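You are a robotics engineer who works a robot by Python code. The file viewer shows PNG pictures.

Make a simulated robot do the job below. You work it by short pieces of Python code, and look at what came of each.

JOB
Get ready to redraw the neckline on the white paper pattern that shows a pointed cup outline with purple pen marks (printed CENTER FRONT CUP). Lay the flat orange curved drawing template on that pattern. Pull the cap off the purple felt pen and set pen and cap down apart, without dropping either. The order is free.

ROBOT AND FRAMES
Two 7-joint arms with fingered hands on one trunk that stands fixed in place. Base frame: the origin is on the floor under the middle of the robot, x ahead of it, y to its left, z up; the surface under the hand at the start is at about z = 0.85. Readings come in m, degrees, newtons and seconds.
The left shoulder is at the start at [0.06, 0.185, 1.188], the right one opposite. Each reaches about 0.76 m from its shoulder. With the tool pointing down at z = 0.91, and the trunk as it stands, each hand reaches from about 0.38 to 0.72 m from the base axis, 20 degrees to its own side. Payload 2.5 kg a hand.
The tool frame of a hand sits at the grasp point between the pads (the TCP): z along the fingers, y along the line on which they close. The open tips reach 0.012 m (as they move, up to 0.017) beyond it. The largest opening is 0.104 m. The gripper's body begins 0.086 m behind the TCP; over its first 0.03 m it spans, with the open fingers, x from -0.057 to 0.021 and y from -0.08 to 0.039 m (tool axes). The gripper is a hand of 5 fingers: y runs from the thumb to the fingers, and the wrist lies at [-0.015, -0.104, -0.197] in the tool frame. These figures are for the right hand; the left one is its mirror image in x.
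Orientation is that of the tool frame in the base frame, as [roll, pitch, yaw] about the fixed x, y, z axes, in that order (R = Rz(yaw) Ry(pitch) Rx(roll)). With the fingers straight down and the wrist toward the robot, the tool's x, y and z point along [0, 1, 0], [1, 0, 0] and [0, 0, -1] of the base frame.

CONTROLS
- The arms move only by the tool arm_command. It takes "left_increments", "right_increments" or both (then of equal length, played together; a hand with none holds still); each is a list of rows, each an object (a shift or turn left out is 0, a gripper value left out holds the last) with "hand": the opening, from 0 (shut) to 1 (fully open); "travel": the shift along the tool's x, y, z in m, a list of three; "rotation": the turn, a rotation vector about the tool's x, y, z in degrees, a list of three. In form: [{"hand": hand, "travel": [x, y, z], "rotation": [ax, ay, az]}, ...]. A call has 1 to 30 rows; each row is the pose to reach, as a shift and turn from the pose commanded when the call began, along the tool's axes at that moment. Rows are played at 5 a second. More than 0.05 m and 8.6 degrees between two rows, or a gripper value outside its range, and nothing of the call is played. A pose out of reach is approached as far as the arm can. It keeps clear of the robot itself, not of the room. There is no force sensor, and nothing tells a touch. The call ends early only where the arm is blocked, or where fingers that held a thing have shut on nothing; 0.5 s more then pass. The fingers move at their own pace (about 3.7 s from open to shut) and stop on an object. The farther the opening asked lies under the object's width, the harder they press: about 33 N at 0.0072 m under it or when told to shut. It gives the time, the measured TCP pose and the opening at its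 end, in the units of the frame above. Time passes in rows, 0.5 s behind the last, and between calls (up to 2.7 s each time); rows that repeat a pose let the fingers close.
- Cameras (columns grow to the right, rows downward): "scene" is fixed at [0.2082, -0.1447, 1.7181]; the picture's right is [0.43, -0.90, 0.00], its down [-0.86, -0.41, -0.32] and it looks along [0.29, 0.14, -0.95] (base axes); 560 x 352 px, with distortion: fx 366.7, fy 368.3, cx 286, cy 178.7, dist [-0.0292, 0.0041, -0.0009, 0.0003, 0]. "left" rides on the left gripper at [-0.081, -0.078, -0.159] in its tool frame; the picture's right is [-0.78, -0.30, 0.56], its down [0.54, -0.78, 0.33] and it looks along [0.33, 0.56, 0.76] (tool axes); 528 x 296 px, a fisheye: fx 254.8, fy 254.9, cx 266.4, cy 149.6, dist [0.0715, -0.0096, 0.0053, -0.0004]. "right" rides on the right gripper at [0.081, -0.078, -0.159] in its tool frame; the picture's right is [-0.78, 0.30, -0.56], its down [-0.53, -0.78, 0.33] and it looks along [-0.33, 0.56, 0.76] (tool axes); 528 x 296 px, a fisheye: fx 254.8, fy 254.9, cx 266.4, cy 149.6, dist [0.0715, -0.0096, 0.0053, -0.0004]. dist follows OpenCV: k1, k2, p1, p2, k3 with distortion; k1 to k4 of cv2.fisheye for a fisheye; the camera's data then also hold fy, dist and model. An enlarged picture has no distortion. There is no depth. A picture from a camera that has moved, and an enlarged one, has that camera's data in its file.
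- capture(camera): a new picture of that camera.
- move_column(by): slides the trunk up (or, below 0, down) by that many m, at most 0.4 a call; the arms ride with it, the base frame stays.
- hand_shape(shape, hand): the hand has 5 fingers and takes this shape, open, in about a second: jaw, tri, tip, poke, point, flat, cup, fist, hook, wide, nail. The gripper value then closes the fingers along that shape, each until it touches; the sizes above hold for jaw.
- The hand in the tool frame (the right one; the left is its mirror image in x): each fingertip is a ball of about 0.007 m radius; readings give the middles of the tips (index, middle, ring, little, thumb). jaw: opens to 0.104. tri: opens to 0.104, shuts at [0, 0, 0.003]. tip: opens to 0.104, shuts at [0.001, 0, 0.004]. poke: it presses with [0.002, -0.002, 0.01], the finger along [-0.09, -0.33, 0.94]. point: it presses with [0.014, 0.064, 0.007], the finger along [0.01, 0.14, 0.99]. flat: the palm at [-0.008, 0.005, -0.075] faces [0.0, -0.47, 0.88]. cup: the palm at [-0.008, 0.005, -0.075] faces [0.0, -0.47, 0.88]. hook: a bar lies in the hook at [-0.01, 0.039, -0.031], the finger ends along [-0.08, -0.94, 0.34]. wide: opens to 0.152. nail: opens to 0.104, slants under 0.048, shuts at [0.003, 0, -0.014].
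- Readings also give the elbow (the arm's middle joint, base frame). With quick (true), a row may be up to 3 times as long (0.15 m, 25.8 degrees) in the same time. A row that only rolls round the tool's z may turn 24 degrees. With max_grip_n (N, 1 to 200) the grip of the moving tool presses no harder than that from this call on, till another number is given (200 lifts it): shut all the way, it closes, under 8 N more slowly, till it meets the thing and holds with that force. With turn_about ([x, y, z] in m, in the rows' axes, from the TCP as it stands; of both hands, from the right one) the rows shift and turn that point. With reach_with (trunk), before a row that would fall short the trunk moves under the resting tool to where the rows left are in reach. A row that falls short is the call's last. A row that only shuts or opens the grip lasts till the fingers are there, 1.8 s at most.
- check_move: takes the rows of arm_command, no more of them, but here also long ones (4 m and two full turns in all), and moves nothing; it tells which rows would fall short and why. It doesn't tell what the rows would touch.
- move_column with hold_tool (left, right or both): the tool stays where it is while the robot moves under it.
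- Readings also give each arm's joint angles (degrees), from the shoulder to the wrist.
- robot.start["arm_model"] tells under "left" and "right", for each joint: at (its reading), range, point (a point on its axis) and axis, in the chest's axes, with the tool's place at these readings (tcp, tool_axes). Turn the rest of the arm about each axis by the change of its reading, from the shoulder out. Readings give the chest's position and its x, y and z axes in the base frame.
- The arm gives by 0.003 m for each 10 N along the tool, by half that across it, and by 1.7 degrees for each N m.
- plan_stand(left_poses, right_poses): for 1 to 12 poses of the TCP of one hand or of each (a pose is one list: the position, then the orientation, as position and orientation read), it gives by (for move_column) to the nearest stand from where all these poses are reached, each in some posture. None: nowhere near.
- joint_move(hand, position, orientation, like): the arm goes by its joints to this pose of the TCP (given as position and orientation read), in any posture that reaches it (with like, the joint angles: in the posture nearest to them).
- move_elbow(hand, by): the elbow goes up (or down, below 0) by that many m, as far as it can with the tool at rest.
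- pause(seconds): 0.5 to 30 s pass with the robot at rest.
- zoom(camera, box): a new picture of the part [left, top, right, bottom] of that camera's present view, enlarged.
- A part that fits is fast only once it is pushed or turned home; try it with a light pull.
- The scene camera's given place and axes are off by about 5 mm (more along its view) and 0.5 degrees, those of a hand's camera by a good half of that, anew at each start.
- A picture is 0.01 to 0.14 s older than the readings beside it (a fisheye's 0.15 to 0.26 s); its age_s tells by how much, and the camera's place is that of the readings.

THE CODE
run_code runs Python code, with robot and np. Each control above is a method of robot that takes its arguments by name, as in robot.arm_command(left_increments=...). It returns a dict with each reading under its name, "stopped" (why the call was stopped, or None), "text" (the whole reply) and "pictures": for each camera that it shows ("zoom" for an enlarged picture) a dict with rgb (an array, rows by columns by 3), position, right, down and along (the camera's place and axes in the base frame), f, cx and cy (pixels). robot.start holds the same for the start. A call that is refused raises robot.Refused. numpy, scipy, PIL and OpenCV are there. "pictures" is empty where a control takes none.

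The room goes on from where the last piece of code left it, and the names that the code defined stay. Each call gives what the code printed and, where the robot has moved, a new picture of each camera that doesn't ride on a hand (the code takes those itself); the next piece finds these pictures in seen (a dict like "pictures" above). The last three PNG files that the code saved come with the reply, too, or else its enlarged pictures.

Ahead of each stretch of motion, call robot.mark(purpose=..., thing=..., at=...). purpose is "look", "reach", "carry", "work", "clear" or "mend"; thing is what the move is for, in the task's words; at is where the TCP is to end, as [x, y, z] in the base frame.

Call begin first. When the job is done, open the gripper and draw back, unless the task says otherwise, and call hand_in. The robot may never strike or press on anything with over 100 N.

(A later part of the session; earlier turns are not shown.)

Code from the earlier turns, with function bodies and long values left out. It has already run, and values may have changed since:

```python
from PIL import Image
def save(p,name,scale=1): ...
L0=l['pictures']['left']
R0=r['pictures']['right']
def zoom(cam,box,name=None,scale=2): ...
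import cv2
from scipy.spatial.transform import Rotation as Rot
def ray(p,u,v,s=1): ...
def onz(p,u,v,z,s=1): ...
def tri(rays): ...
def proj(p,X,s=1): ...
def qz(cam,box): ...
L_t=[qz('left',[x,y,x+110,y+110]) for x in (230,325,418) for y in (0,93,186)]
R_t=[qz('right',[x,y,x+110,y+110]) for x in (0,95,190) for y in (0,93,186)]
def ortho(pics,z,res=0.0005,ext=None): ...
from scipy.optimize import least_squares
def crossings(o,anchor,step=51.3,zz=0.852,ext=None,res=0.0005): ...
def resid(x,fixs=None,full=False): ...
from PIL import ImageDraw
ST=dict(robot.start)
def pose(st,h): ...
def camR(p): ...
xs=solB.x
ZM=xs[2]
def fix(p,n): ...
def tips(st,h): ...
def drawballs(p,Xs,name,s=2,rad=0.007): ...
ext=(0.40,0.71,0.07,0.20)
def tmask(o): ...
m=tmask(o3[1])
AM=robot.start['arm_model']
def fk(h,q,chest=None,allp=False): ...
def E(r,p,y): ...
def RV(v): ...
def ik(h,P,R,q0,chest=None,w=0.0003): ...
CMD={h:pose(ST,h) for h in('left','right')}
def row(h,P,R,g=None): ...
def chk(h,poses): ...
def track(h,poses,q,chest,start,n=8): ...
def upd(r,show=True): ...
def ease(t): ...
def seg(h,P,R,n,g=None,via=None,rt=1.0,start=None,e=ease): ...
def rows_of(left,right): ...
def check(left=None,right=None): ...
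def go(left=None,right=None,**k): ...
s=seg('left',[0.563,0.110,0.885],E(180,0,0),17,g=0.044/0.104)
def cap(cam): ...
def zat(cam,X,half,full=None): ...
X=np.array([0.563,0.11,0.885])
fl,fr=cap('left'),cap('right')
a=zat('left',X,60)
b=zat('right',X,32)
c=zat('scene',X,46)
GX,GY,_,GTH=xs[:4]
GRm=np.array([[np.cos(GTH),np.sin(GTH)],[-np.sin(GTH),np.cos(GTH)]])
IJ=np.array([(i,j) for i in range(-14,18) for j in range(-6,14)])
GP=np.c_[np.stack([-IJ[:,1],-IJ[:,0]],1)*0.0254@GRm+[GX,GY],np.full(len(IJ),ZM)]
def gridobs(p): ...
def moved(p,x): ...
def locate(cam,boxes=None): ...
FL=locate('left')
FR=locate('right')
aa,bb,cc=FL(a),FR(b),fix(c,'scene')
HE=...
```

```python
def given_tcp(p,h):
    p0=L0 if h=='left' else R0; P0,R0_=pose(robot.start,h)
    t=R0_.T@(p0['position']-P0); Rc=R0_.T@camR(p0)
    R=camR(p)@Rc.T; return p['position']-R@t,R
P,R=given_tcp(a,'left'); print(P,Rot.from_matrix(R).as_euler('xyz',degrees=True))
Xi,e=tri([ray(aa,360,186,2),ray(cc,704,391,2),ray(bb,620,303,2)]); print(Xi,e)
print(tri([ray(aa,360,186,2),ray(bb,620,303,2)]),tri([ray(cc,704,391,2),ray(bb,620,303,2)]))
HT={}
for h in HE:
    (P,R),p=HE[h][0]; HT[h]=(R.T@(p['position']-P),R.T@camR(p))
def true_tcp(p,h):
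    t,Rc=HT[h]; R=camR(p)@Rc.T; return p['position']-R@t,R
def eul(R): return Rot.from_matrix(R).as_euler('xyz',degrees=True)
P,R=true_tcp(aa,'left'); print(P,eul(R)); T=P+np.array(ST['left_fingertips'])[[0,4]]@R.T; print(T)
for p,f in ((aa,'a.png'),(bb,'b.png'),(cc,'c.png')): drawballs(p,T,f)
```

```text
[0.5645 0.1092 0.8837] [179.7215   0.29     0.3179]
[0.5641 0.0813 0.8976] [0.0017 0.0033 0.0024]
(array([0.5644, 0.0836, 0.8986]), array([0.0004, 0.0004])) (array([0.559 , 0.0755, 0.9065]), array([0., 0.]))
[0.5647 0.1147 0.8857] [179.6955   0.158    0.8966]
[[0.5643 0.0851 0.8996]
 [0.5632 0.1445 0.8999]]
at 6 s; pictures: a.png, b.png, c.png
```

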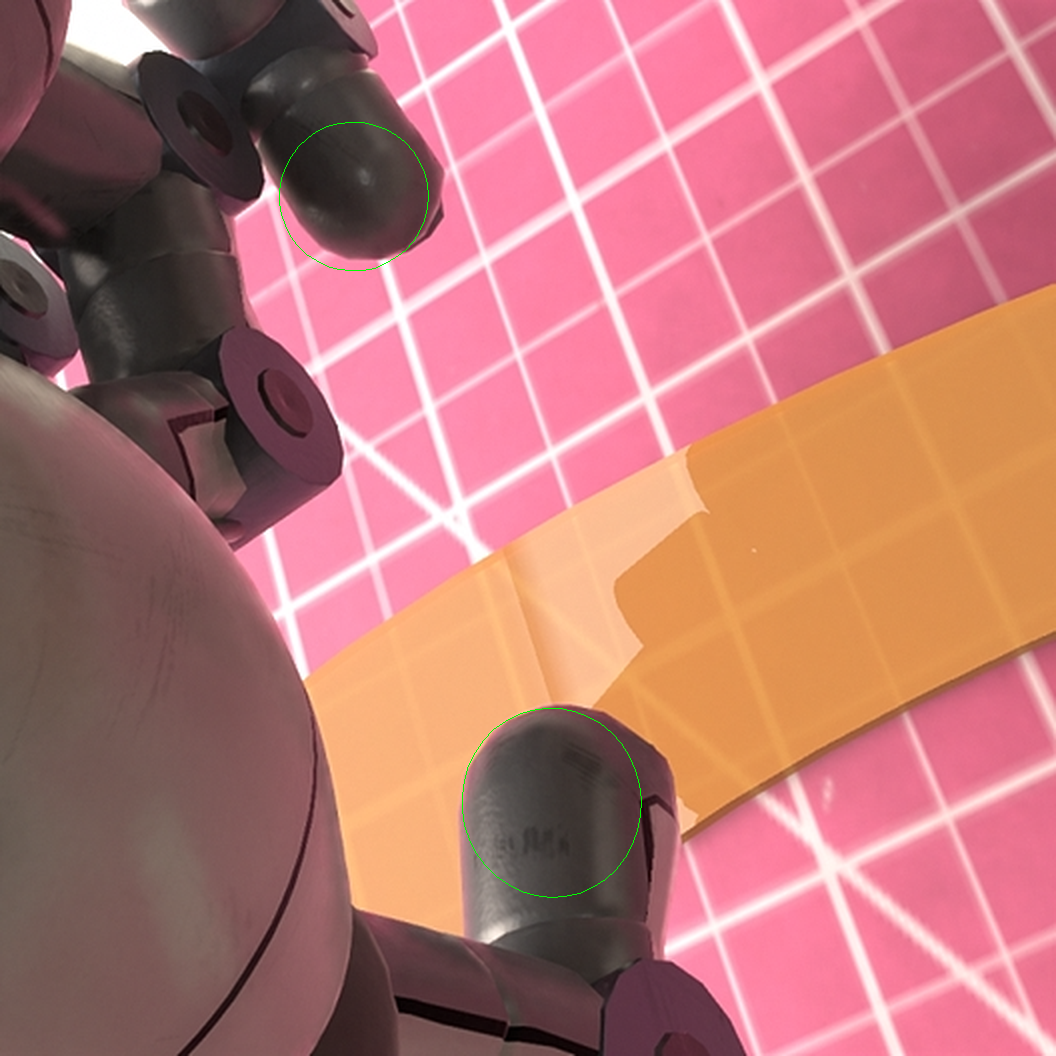

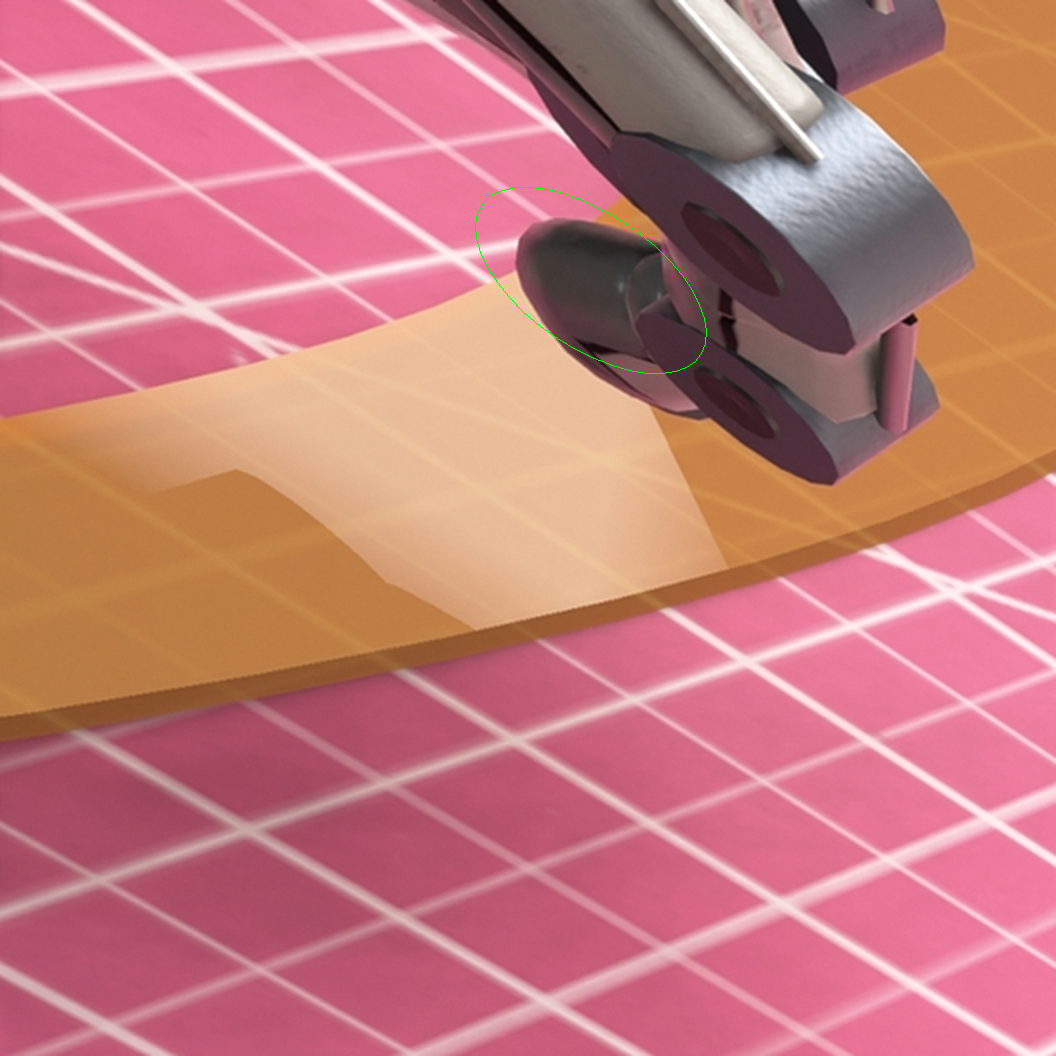

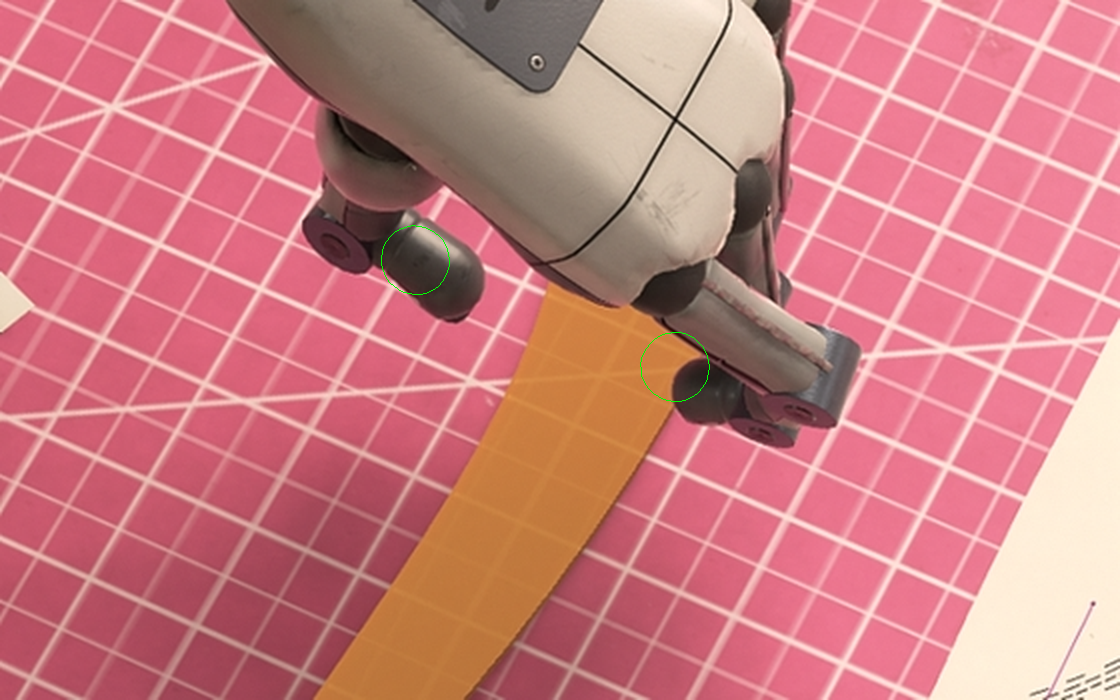

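```python
def gridres(p):
    ob=gridobs(p); 
    if not ob: return None
    e=np.array([o[1]+p['position']-o[0] for o in ob])[:,:2]*1000; return len(e),np.median(e,0),np.abs(e).max(0)
a2=zat('left',X,60);b2=zat('right',X,32);c2=zat('scene',X,46)
print(a['position'],a2['position'],a['age_s'],a2['age_s'])
print(b['position'],b2['position'])
for n,p in (('aa',aa),('a2',FL(a2)),('a2raw',fix(a2,'left')),('bb',bb),('b2',FR(b2)),('cc',cc),('c2',fix(c2,'scene'))): print(n,gridres(p))
for p,f in ((FL(a2),'a.png'),(FR(b2),'b.png'),(fix(c2,'scene'),'c.png')): drawballs(p,T,f)
```

```text
[0.4837 0.1877 1.0455] [0.4837 0.1877 1.0455] 0.215 0.215
[ 0.3982 -0.1549  1.1221] [ 0.3982 -0.1549  1.1221]
aa (4, array([-0.0478,  0.1705]), array([0.0505, 0.1803]))
a2 (4, array([-0.0487,  0.1681]), array([0.0533, 0.1728]))
a2raw (4, array([-1.5384, -4.1268]), array([1.7159, 4.3668]))
bb (4, array([-0.0761, -0.195 ]), array([0.0927, 0.2027]))
b2 (4, array([-0.0722, -0.1944]), array([0.0897, 0.2001]))
cc (28, array([ 0.1169, -0.0549]), array([0.1628, 0.1531]))
c2 (28, array([ 0.1162, -0.0553]), array([0.1623, 0.154 ]))
at 6 s; pictures: a.png, b.png, c.png
```

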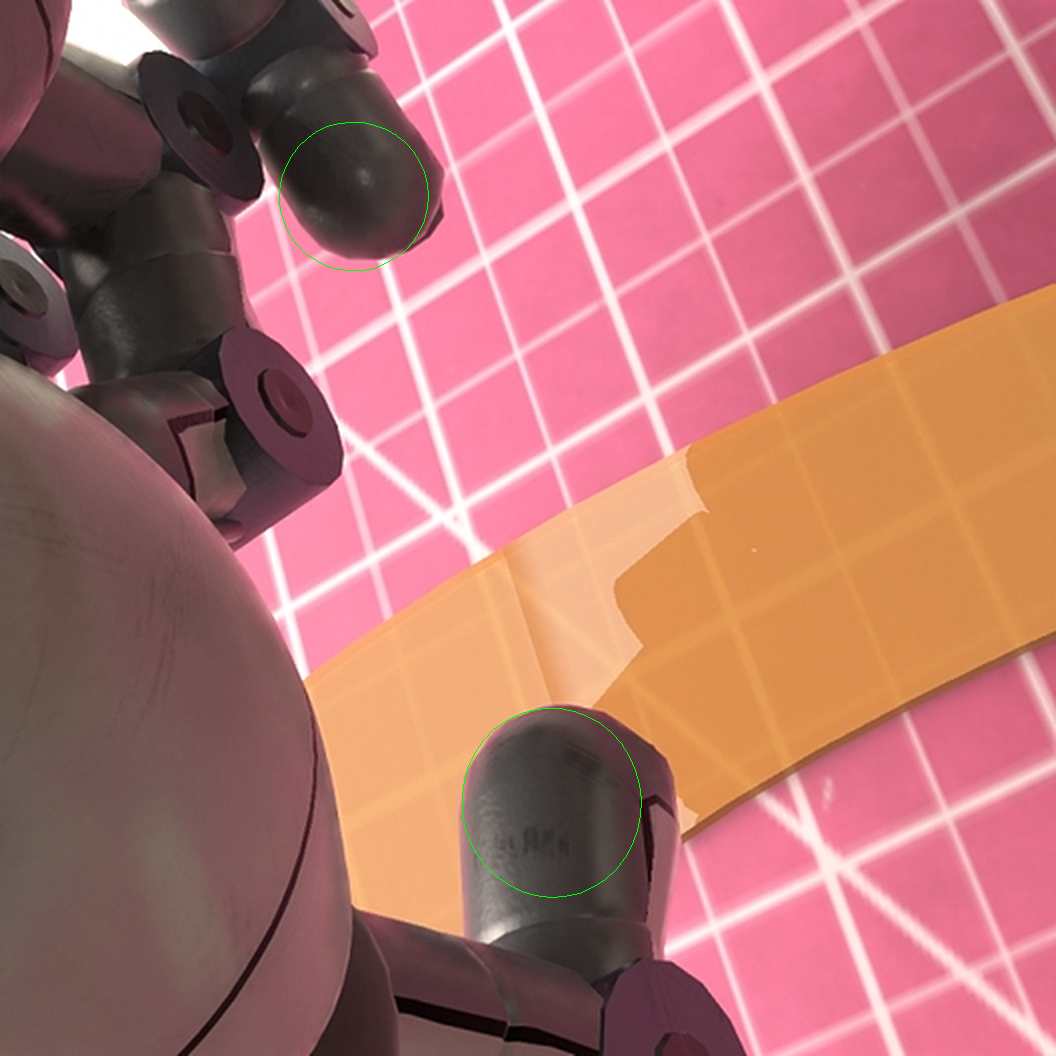

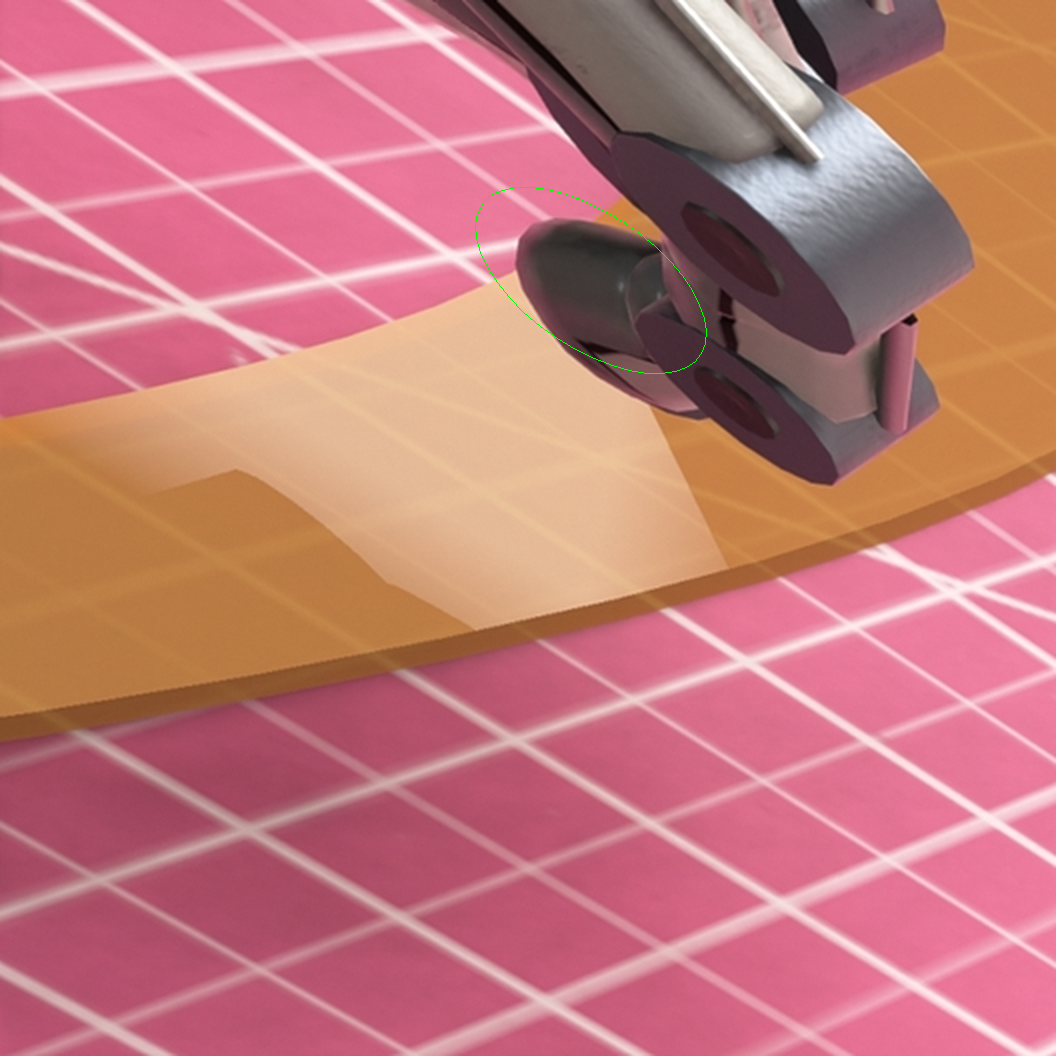

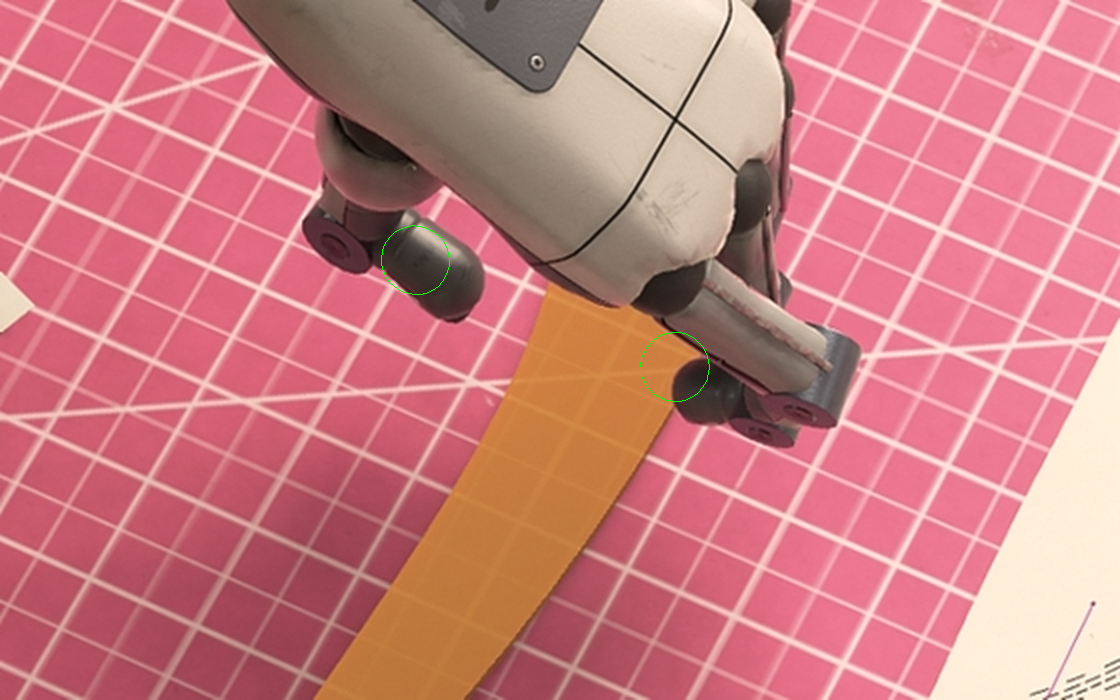

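```python
def easeout(t): return 1-(1-t)**3*(1+3*t)
s=seg('left',[0.563,0.1112,0.857],E(180,0,0),6,e=easeout)
if check(left=s): go(left=s)
FL=locate('left');FR=locate('right')
X=np.array([0.563,0.11,0.866])
aa=FL(zat('left',X,55));bb=FR(qz('right',[0,0,45,35]));cc=fix(zat('scene',X,46),'scene')
P,R=true_tcp(aa,'left'); print(P,eul(R)); T=P+np.array(ST['left_fingertips'])[[0,4]]@R.T; print(T)
for p,f in ((aa,'a.png'),(bb,'b.png'),(cc,'c.png')): drawballs(p,T,f)
```

```text
every row is in reach
left fingertips at the last pose, as now bent (base frame): [[0.562, 0.082, 0.871], [0.572, 0.115, 0.904], [0.588, 0.118, 0.912], [0.599, 0.119, 0.919], [0.562, 0.141, 0.872]]
time_s: 7.6
left_position: [0.5638, 0.1101, 0.8577]
left_orientation: [179.8, 0.1, 0.1]
left_grip_width: 0.0432
left_shape: nail
left_fingertips: [[-0.0009, 0.0296, -0.0137], [0.0087, -0.0046, -0.047], [0.0251, -0.0064, -0.055], [0.0361, -0.0074, -0.0626], [-0.0011, -0.0298, -0.0143]]
left_joint angles: [74.2, 13.2, -38.3, 31.3, 77.7, -92.5, -79.2]
left_elbow: [0.323, 0.2343, 1.0312]
right_position: [0.4764, -0.2352, 0.9643]
right_orientation: [180.0, 0.0, 89.9]
right_grip_width: 0.1037
right_shape: jaw
right_fingertips: [[0.0055, 0.0581, 0.0028], [-0.012, 0.0585, 0.0041], [-0.0282, 0.0589, 0.0002], [-0.0425, 0.0569, -0.0185], [0.0, -0.0591, 0.0016]]
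right_joint angles: [59.9, 55.0, -35.1, 112.8, -122.3, 95.7, -141.3]
right_elbow: [0.2124, -0.3994, 1.0241]
left joints allow a turn about the tool's z of: [0.0, -180.0]
trunk travel left (down, up): [-0.483, 0.457]
chest position: [-0.0002, -0.0003, 1.0889]
chest axes: [[1.0, 0.0, 0.0], [0.0, 1.0, 0.0], [0.0, 0.0, 1.0]]
STOPPED None cmd [0.563  0.1112 0.857 ] [ 0.4764 -0.2353  0.9637]
left 39 shift mm [1.1963 5.8399 1.3009] deg [-0.0828 -0.1276 -0.0993] res mm 0.03924334802330656
right 167 shift mm [-0.059   0.0975  0.9107] deg [-0.0843  0.0134 -0.0526] res mm 0.038481646611202014
[0.5656 0.1165 0.858 ] [179.717    0.1284   0.2758]
[[0.5649 0.087  0.8719]
 [0.5644 0.1464 0.8722]]
at 8 s; pictures: scene, a.png, b.png, c.png
```

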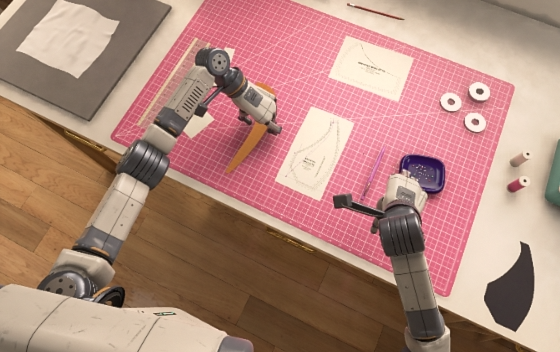

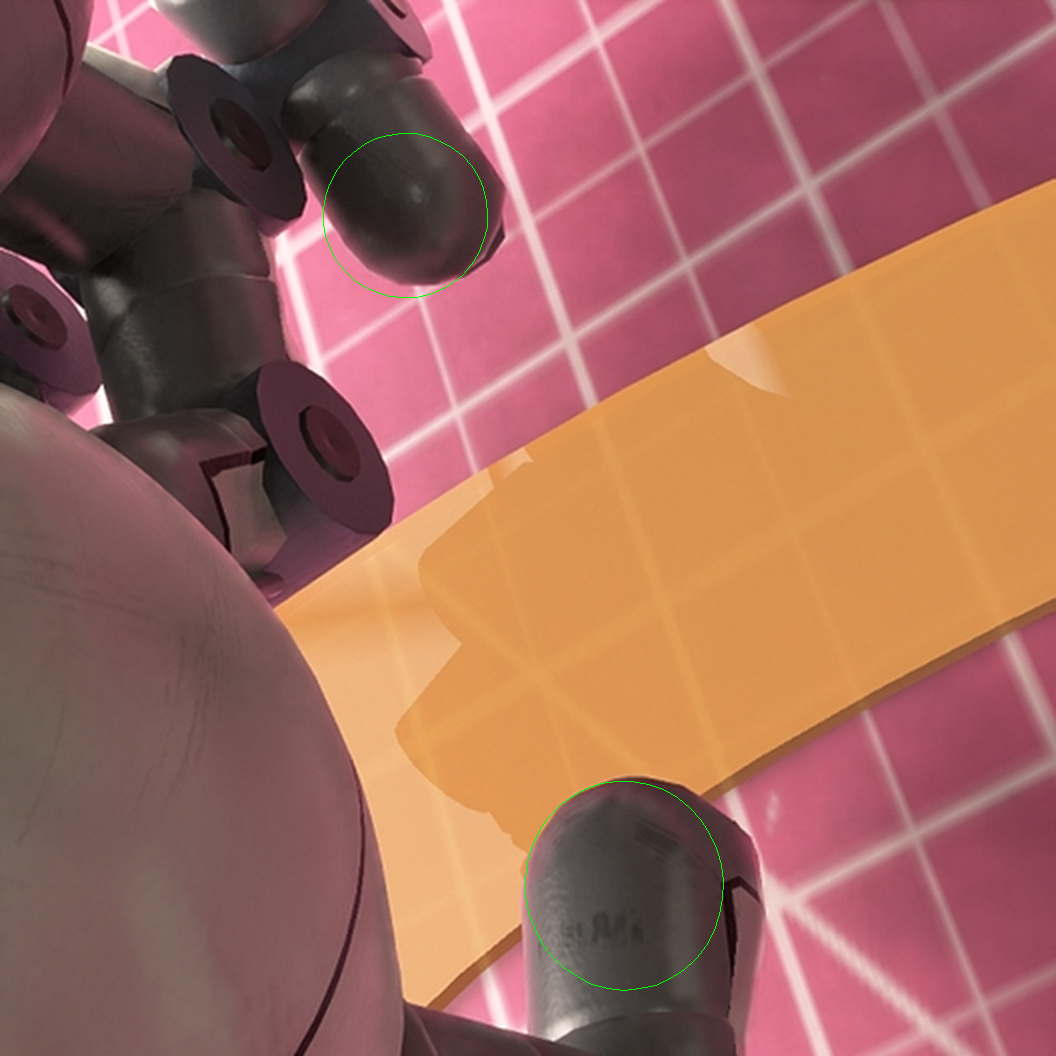

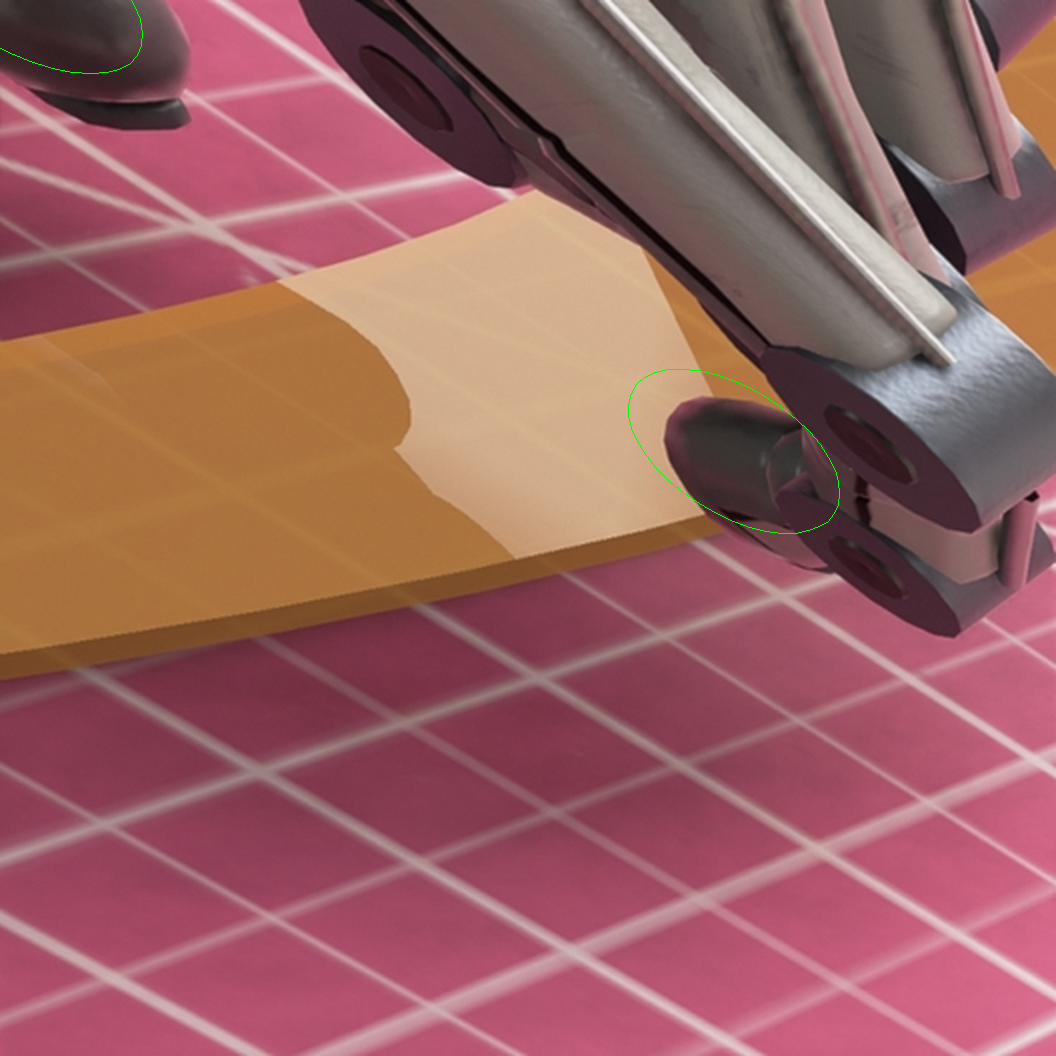

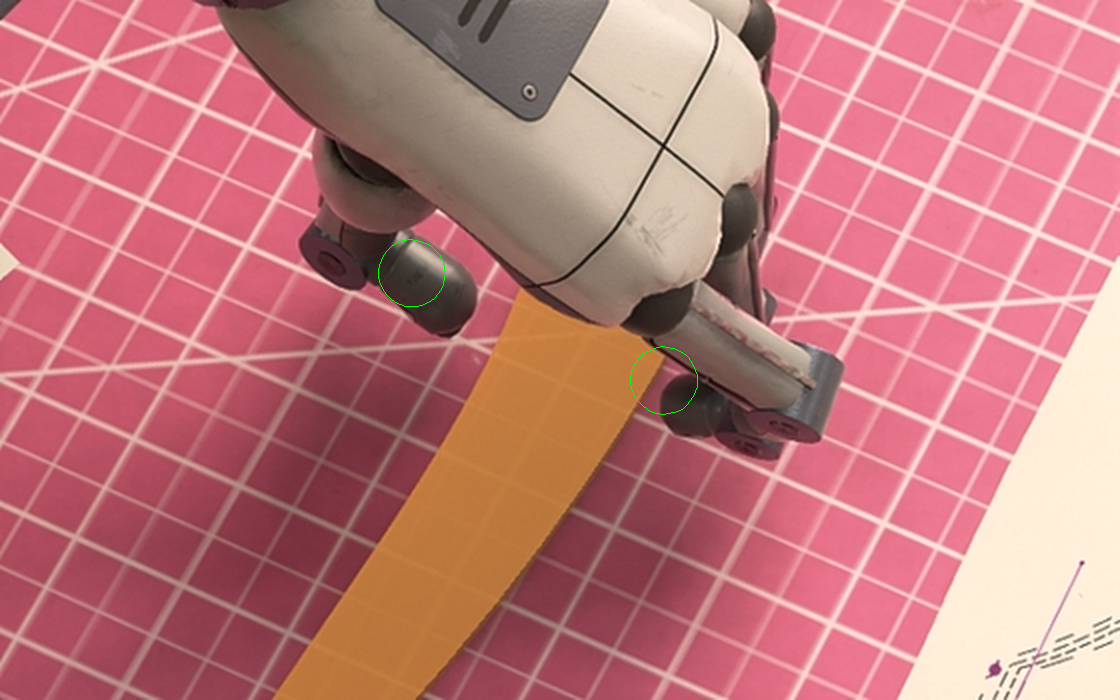

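```python
cont=max(cv2.findContours(m.astype(np.uint8),cv2.RETR_EXTERNAL,cv2.CHAIN_APPROX_NONE)[0],key=len)[::10,0]
TC=np.stack([ext[1]-cont[:,1]*0.0003,ext[3]-cont[:,0]*0.0003,np.full(len(cont),ZM+0.001)],1)
def overlay(p,lines,name,s=2):
    im=Image.fromarray(np.asarray(p['rgb']).astype(np.uint8)); im=im.resize((im.width*s,im.height*s),Image.LANCZOS); d=ImageDraw.Draw(im)
    for L in lines: d.line([tuple(q) for q in proj(p,L,s)],fill=(0,255,0),width=1)
    im.save(name); return im
a3=FL(qz('left',[195,70,365,270])); overlay(a3,[TC],'a.png')
overlay(bb,[TC],'b.png')
c3=fix(zat('scene',X+[0,-0.005,0.02],36),'scene'); overlay(c3,[TC],'c.png')
print(a3['age_s'],bb['age_s'],c3['age_s'])
```

```text
0.198 0.241 0.045
at 8 s; pictures: a.png, b.png, c.png
```

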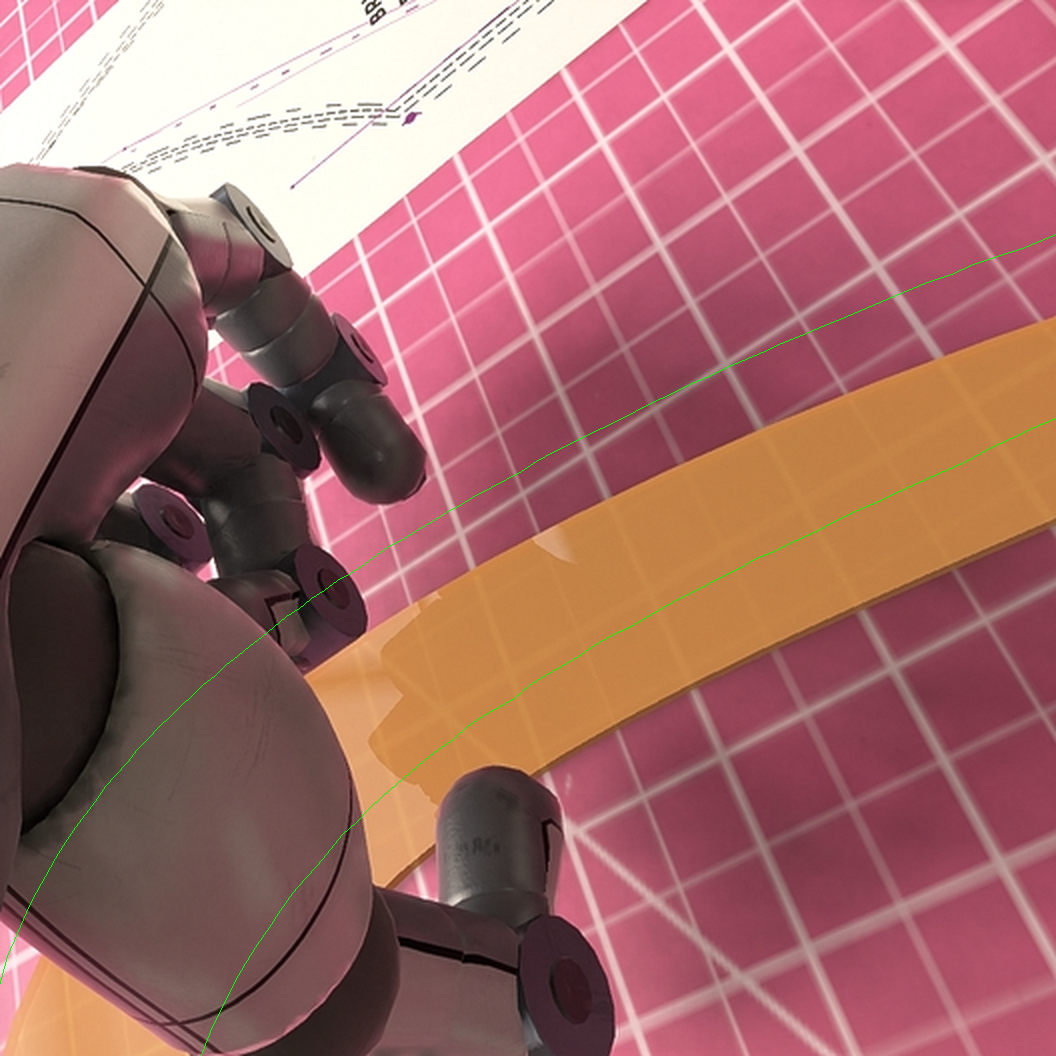

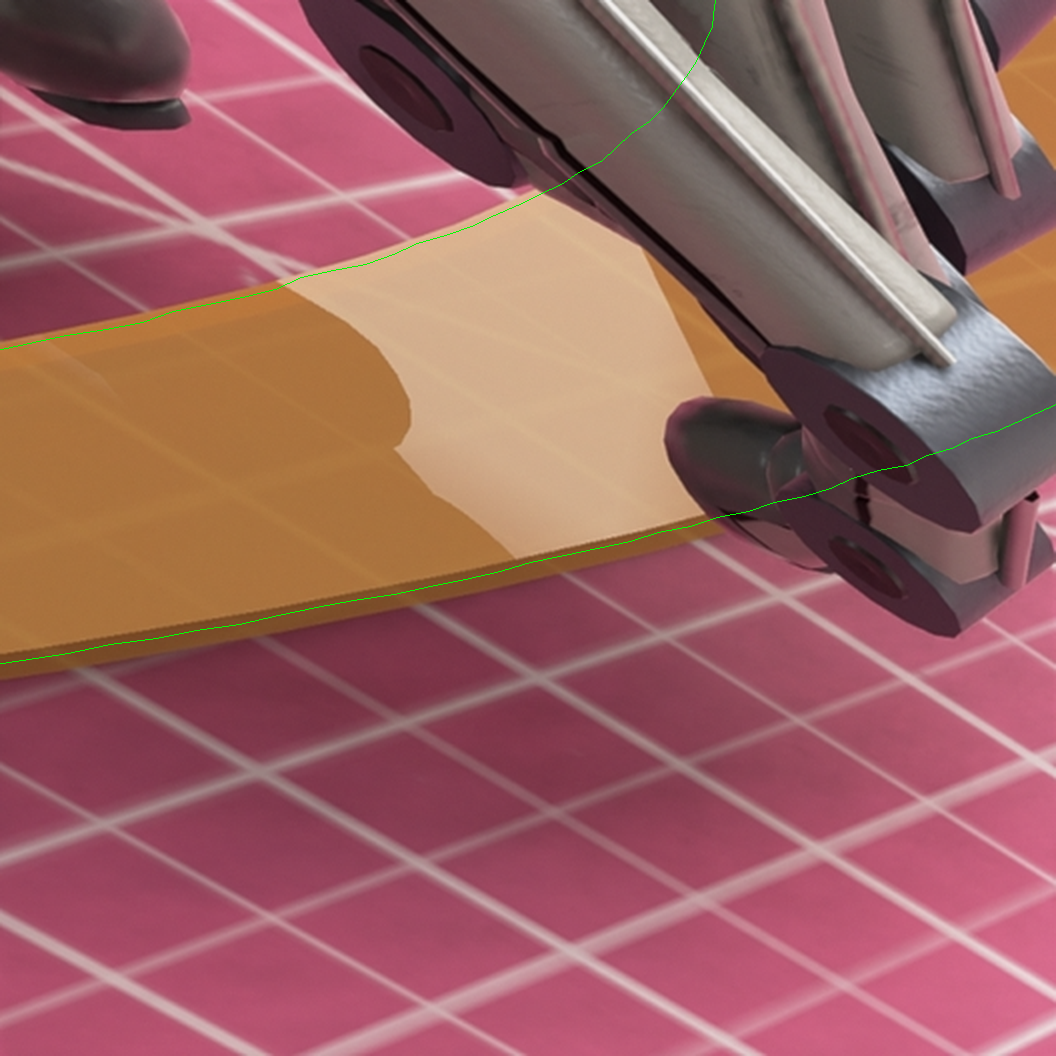

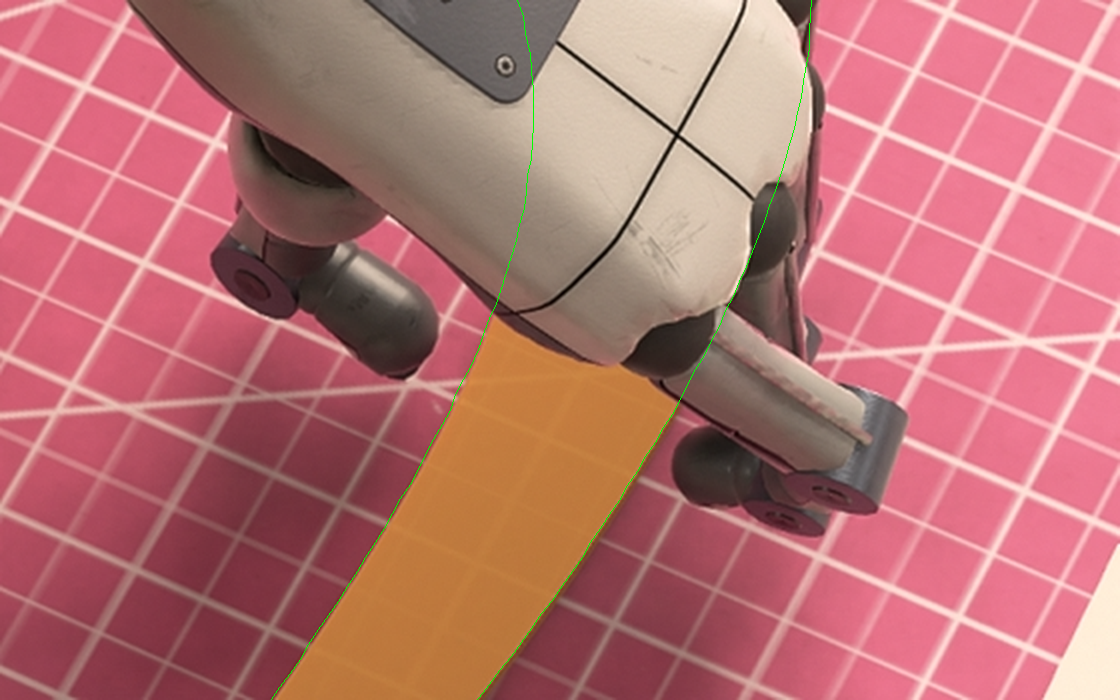

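```python
def locate(cam,init,boxes=None,quiet=False):
    boxes=boxes or [[x,y,x+148,y+148] for x in ((240,380) if cam=='left' else (0,140)) for y in (0,148)]
    raw=[qz(cam,b) for b in boxes]; F=init
    for it in range(2):
        pics=[F(p) for p in raw]
        ob=sum([gridobs(p) for p in pics],[]); G=np.array([o[0] for o in ob]); d=np.array([o[1] for o in ob]); o=pics[0]['position']
        def f(x):
            dd=Rot.from_rotvec(x[3:]).apply(d); oo=o+x[:3]; P=oo+dd*((ZM-oo[2])/dd[:,2])[:,None]
            return np.r_[(P-G)[:,:2].ravel()/0.0001,x[:3]/0.003,x[3:]/0.01]
        s=least_squares(f,np.zeros(6),loss='soft_l1',x_scale=0.001); s=least_squares(f,s.x,loss='cauchy',x_scale=0.001)
        if it==0: print(cam,len(G),'shift mm',s.x[:3]*1000,'deg',np.degrees(s.x[3:]),'res mm',round(np.median(np.abs(s.fun))*0.1,3))
        F=(lambda p,x=s.x,F0=F: moved(F0(p),x))
    return F
FL=locate('left',lambda p: moved(fix(p,'left'),np.array([0.001,-0.007,0,0,0,0])))
a3=FL(qz('left',[195,70,365,270])); aa=FL(zat('left',X,55))
print('pip',tri([ray(a3,263,221,2),ray(bb,871,443,2),ray(c3,831,492,2)]))
print('dip',tri([ray(a3,364,346,2),ray(bb,868,568,2),ray(c3,783,518,2)]))
print('thumb ip',tri([ray(a3,572,990,2),ray(c3,251,285,2)]))
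print('index',tri([ray(a3,379,457,2),ray(bb,759,472,2),ray(c3,711,466,2)]))
print('thumb',tri([ray(a3,499,825,2),ray(bb,70,15,2),ray(c3,394,326,2)]))
print('thumb nail',tri([ray(bb,140,129,2),ray(c3,412,377,2)]))
P,R=pose(ST,'left'); HE['left'][1]=((P,R),aa); print(tips(ST,'left')[[0,4]])
for (P,R),p in HE['left']: print(R.T@(p['position']-P),Rot.from_matrix(R.T@camR(p)).as_rotvec(degrees=True))
overlay(a3,[TC],'a.png')
```

```text
left 40 shift mm [0.1089 0.1287 1.2852] deg [-0.085  -0.1499 -0.0971] res mm 0.02
pip (array([0.5514, 0.0513, 0.9065]), array([0.0005, 0.0004, 0.0002]))
dip (array([0.554 , 0.0619, 0.8832]), array([0.0003, 0.0003, 0.    ]))
thumb ip (array([0.5541, 0.1587, 0.8844]), array([0.0001, 0.0001]))
index (array([0.5597, 0.078 , 0.8786]), array([0.0001, 0.0003, 0.0004]))
thumb (array([0.5608, 0.1362, 0.8769]), array([0.0002, 0.0005, 0.0004]))
thumb nail (array([0.5571, 0.1314, 0.8709]), array([0.0011, 0.0011]))
[[0.563  0.0805 0.8715]
 [0.5627 0.1399 0.8719]]
[-0.0811 -0.0773 -0.1599] [ -38.5727  -38.6146 -143.3583]
[-0.0796 -0.071  -0.1602] [ -38.6849  -38.6941 -143.5101]
at 8 s; pictures: a.png
```

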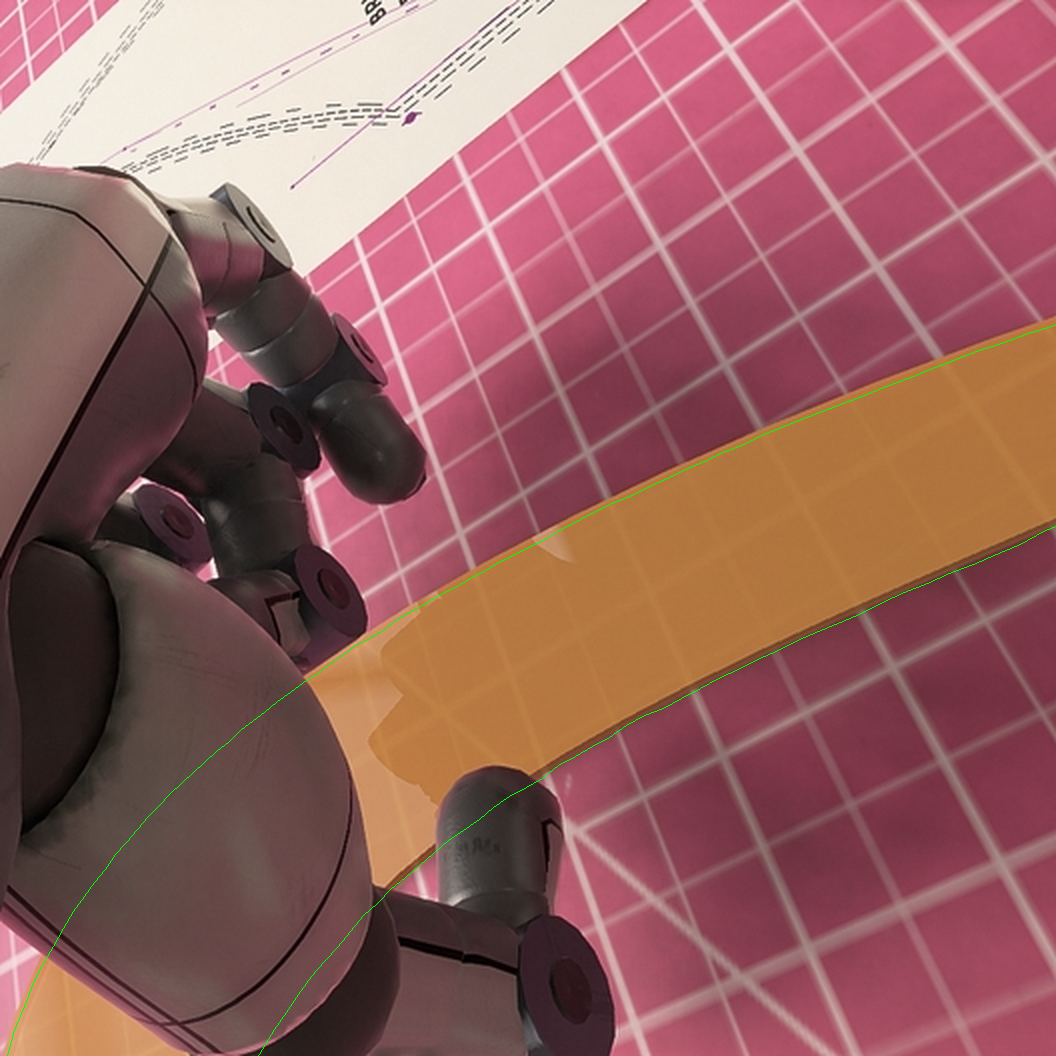

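```python
EO=np.array([-0.0024,-0.0036,0.006])  # camera-grid frame minus base frame
for h in HE:
    (P,R),p=HE[h][0]; HT[h]=(R.T@(p['position']-EO-P),R.T@camR(p))
def pred(p,h):
    P,R=given_tcp(p,h); t,Rc=HT[h]; q=dict(p); q['position']=P+EO+R@t; q['right'],q['down'],q['along']=(R@Rc).T; return q
def loc(h,boxes=None): return locate(h,lambda p:pred(p,h),boxes)
s=seg('left',[0.564,0.1145,0.844],E(180,0,0),6,via=[[0.564,0.1145,0.854]],e=easeout)
if check(left=s): go(left=s)
FL=loc('left');FR=loc('right')
a3=FL(qz('left',[195,70,365,270]));bb=FR(qz('right',[0,0,45,35]));c3=fix(zat('scene',X+[0,-0.005,0.01],36),'scene')
P,R=true_tcp(a3,'left'); print(P-EO,eul(R))
for p,f in ((a3,'a.png'),(bb,'b.png'),(c3,'c.png')): overlay(p,[TC],f)
```

```text
every row is in reach
left fingertips at the last pose, as now bent (base frame): [[0.563, 0.085, 0.858], [0.573, 0.118, 0.891], [0.589, 0.121, 0.899], [0.6, 0.122, 0.906], [0.563, 0.144, 0.859]]
time_s: 9.2
left_position: [0.5637, 0.1138, 0.847]
left_orientation: [179.8, -0.1, 0.1]
left_grip_width: 0.0434
left_shape: nail
left_fingertips: [[-0.0009, 0.0296, -0.0137], [0.0087, -0.0046, -0.047], [0.0251, -0.0064, -0.055], [0.0361, -0.0074, -0.0626], [-0.0011, -0.0298, -0.0143]]
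left_joint angles: [73.4, 13.1, -38.2, 30.1, 77.4, -91.4, -81.0]
left_elbow: [0.3187, 0.2344, 1.0294]
right_position: [0.4761, -0.2352, 0.9644]
right_orientation: [180.0, 0.0, 89.9]
right_grip_width: 0.1037
right_shape: jaw
right_fingertips: [[0.0055, 0.0581, 0.0028], [-0.012, 0.0585, 0.0041], [-0.0282, 0.0589, 0.0002], [-0.0425, 0.0569, -0.0185], [0.0, -0.0591, 0.0016]]
right_joint angles: [59.9, 55.0, -35.1, 112.8, -122.3, 95.6, -141.3]
right_elbow: [0.2088, -0.4022, 1.0202]
left joints allow a turn about the tool's z of: [0.0, -180.0]
trunk travel left (down, up): [-0.483, 0.457]
chest position: [-0.0006, -0.0004, 1.0889]
chest axes: [[1.0, 0.0, 0.0005], [0.0, 1.0, 0.0001], [-0.0005, -0.0001, 1.0]]
STOPPED None cmd [0.564  0.1145 0.844 ] [ 0.4764 -0.2353  0.9637]
left 30 shift mm [-0.2486 -0.9312  0.5605] deg [-0.2245 -0.0973 -0.0663] res mm 0.018
right 166 shift mm [0.0796 0.1698 0.8985] deg [-0.088   0.0153 -0.0522] res mm 0.037
[0.5646 0.1128 0.8459] [179.5934  -0.0561   0.2393]
at 9 s; pictures: scene, a.png, b.png, c.png
```

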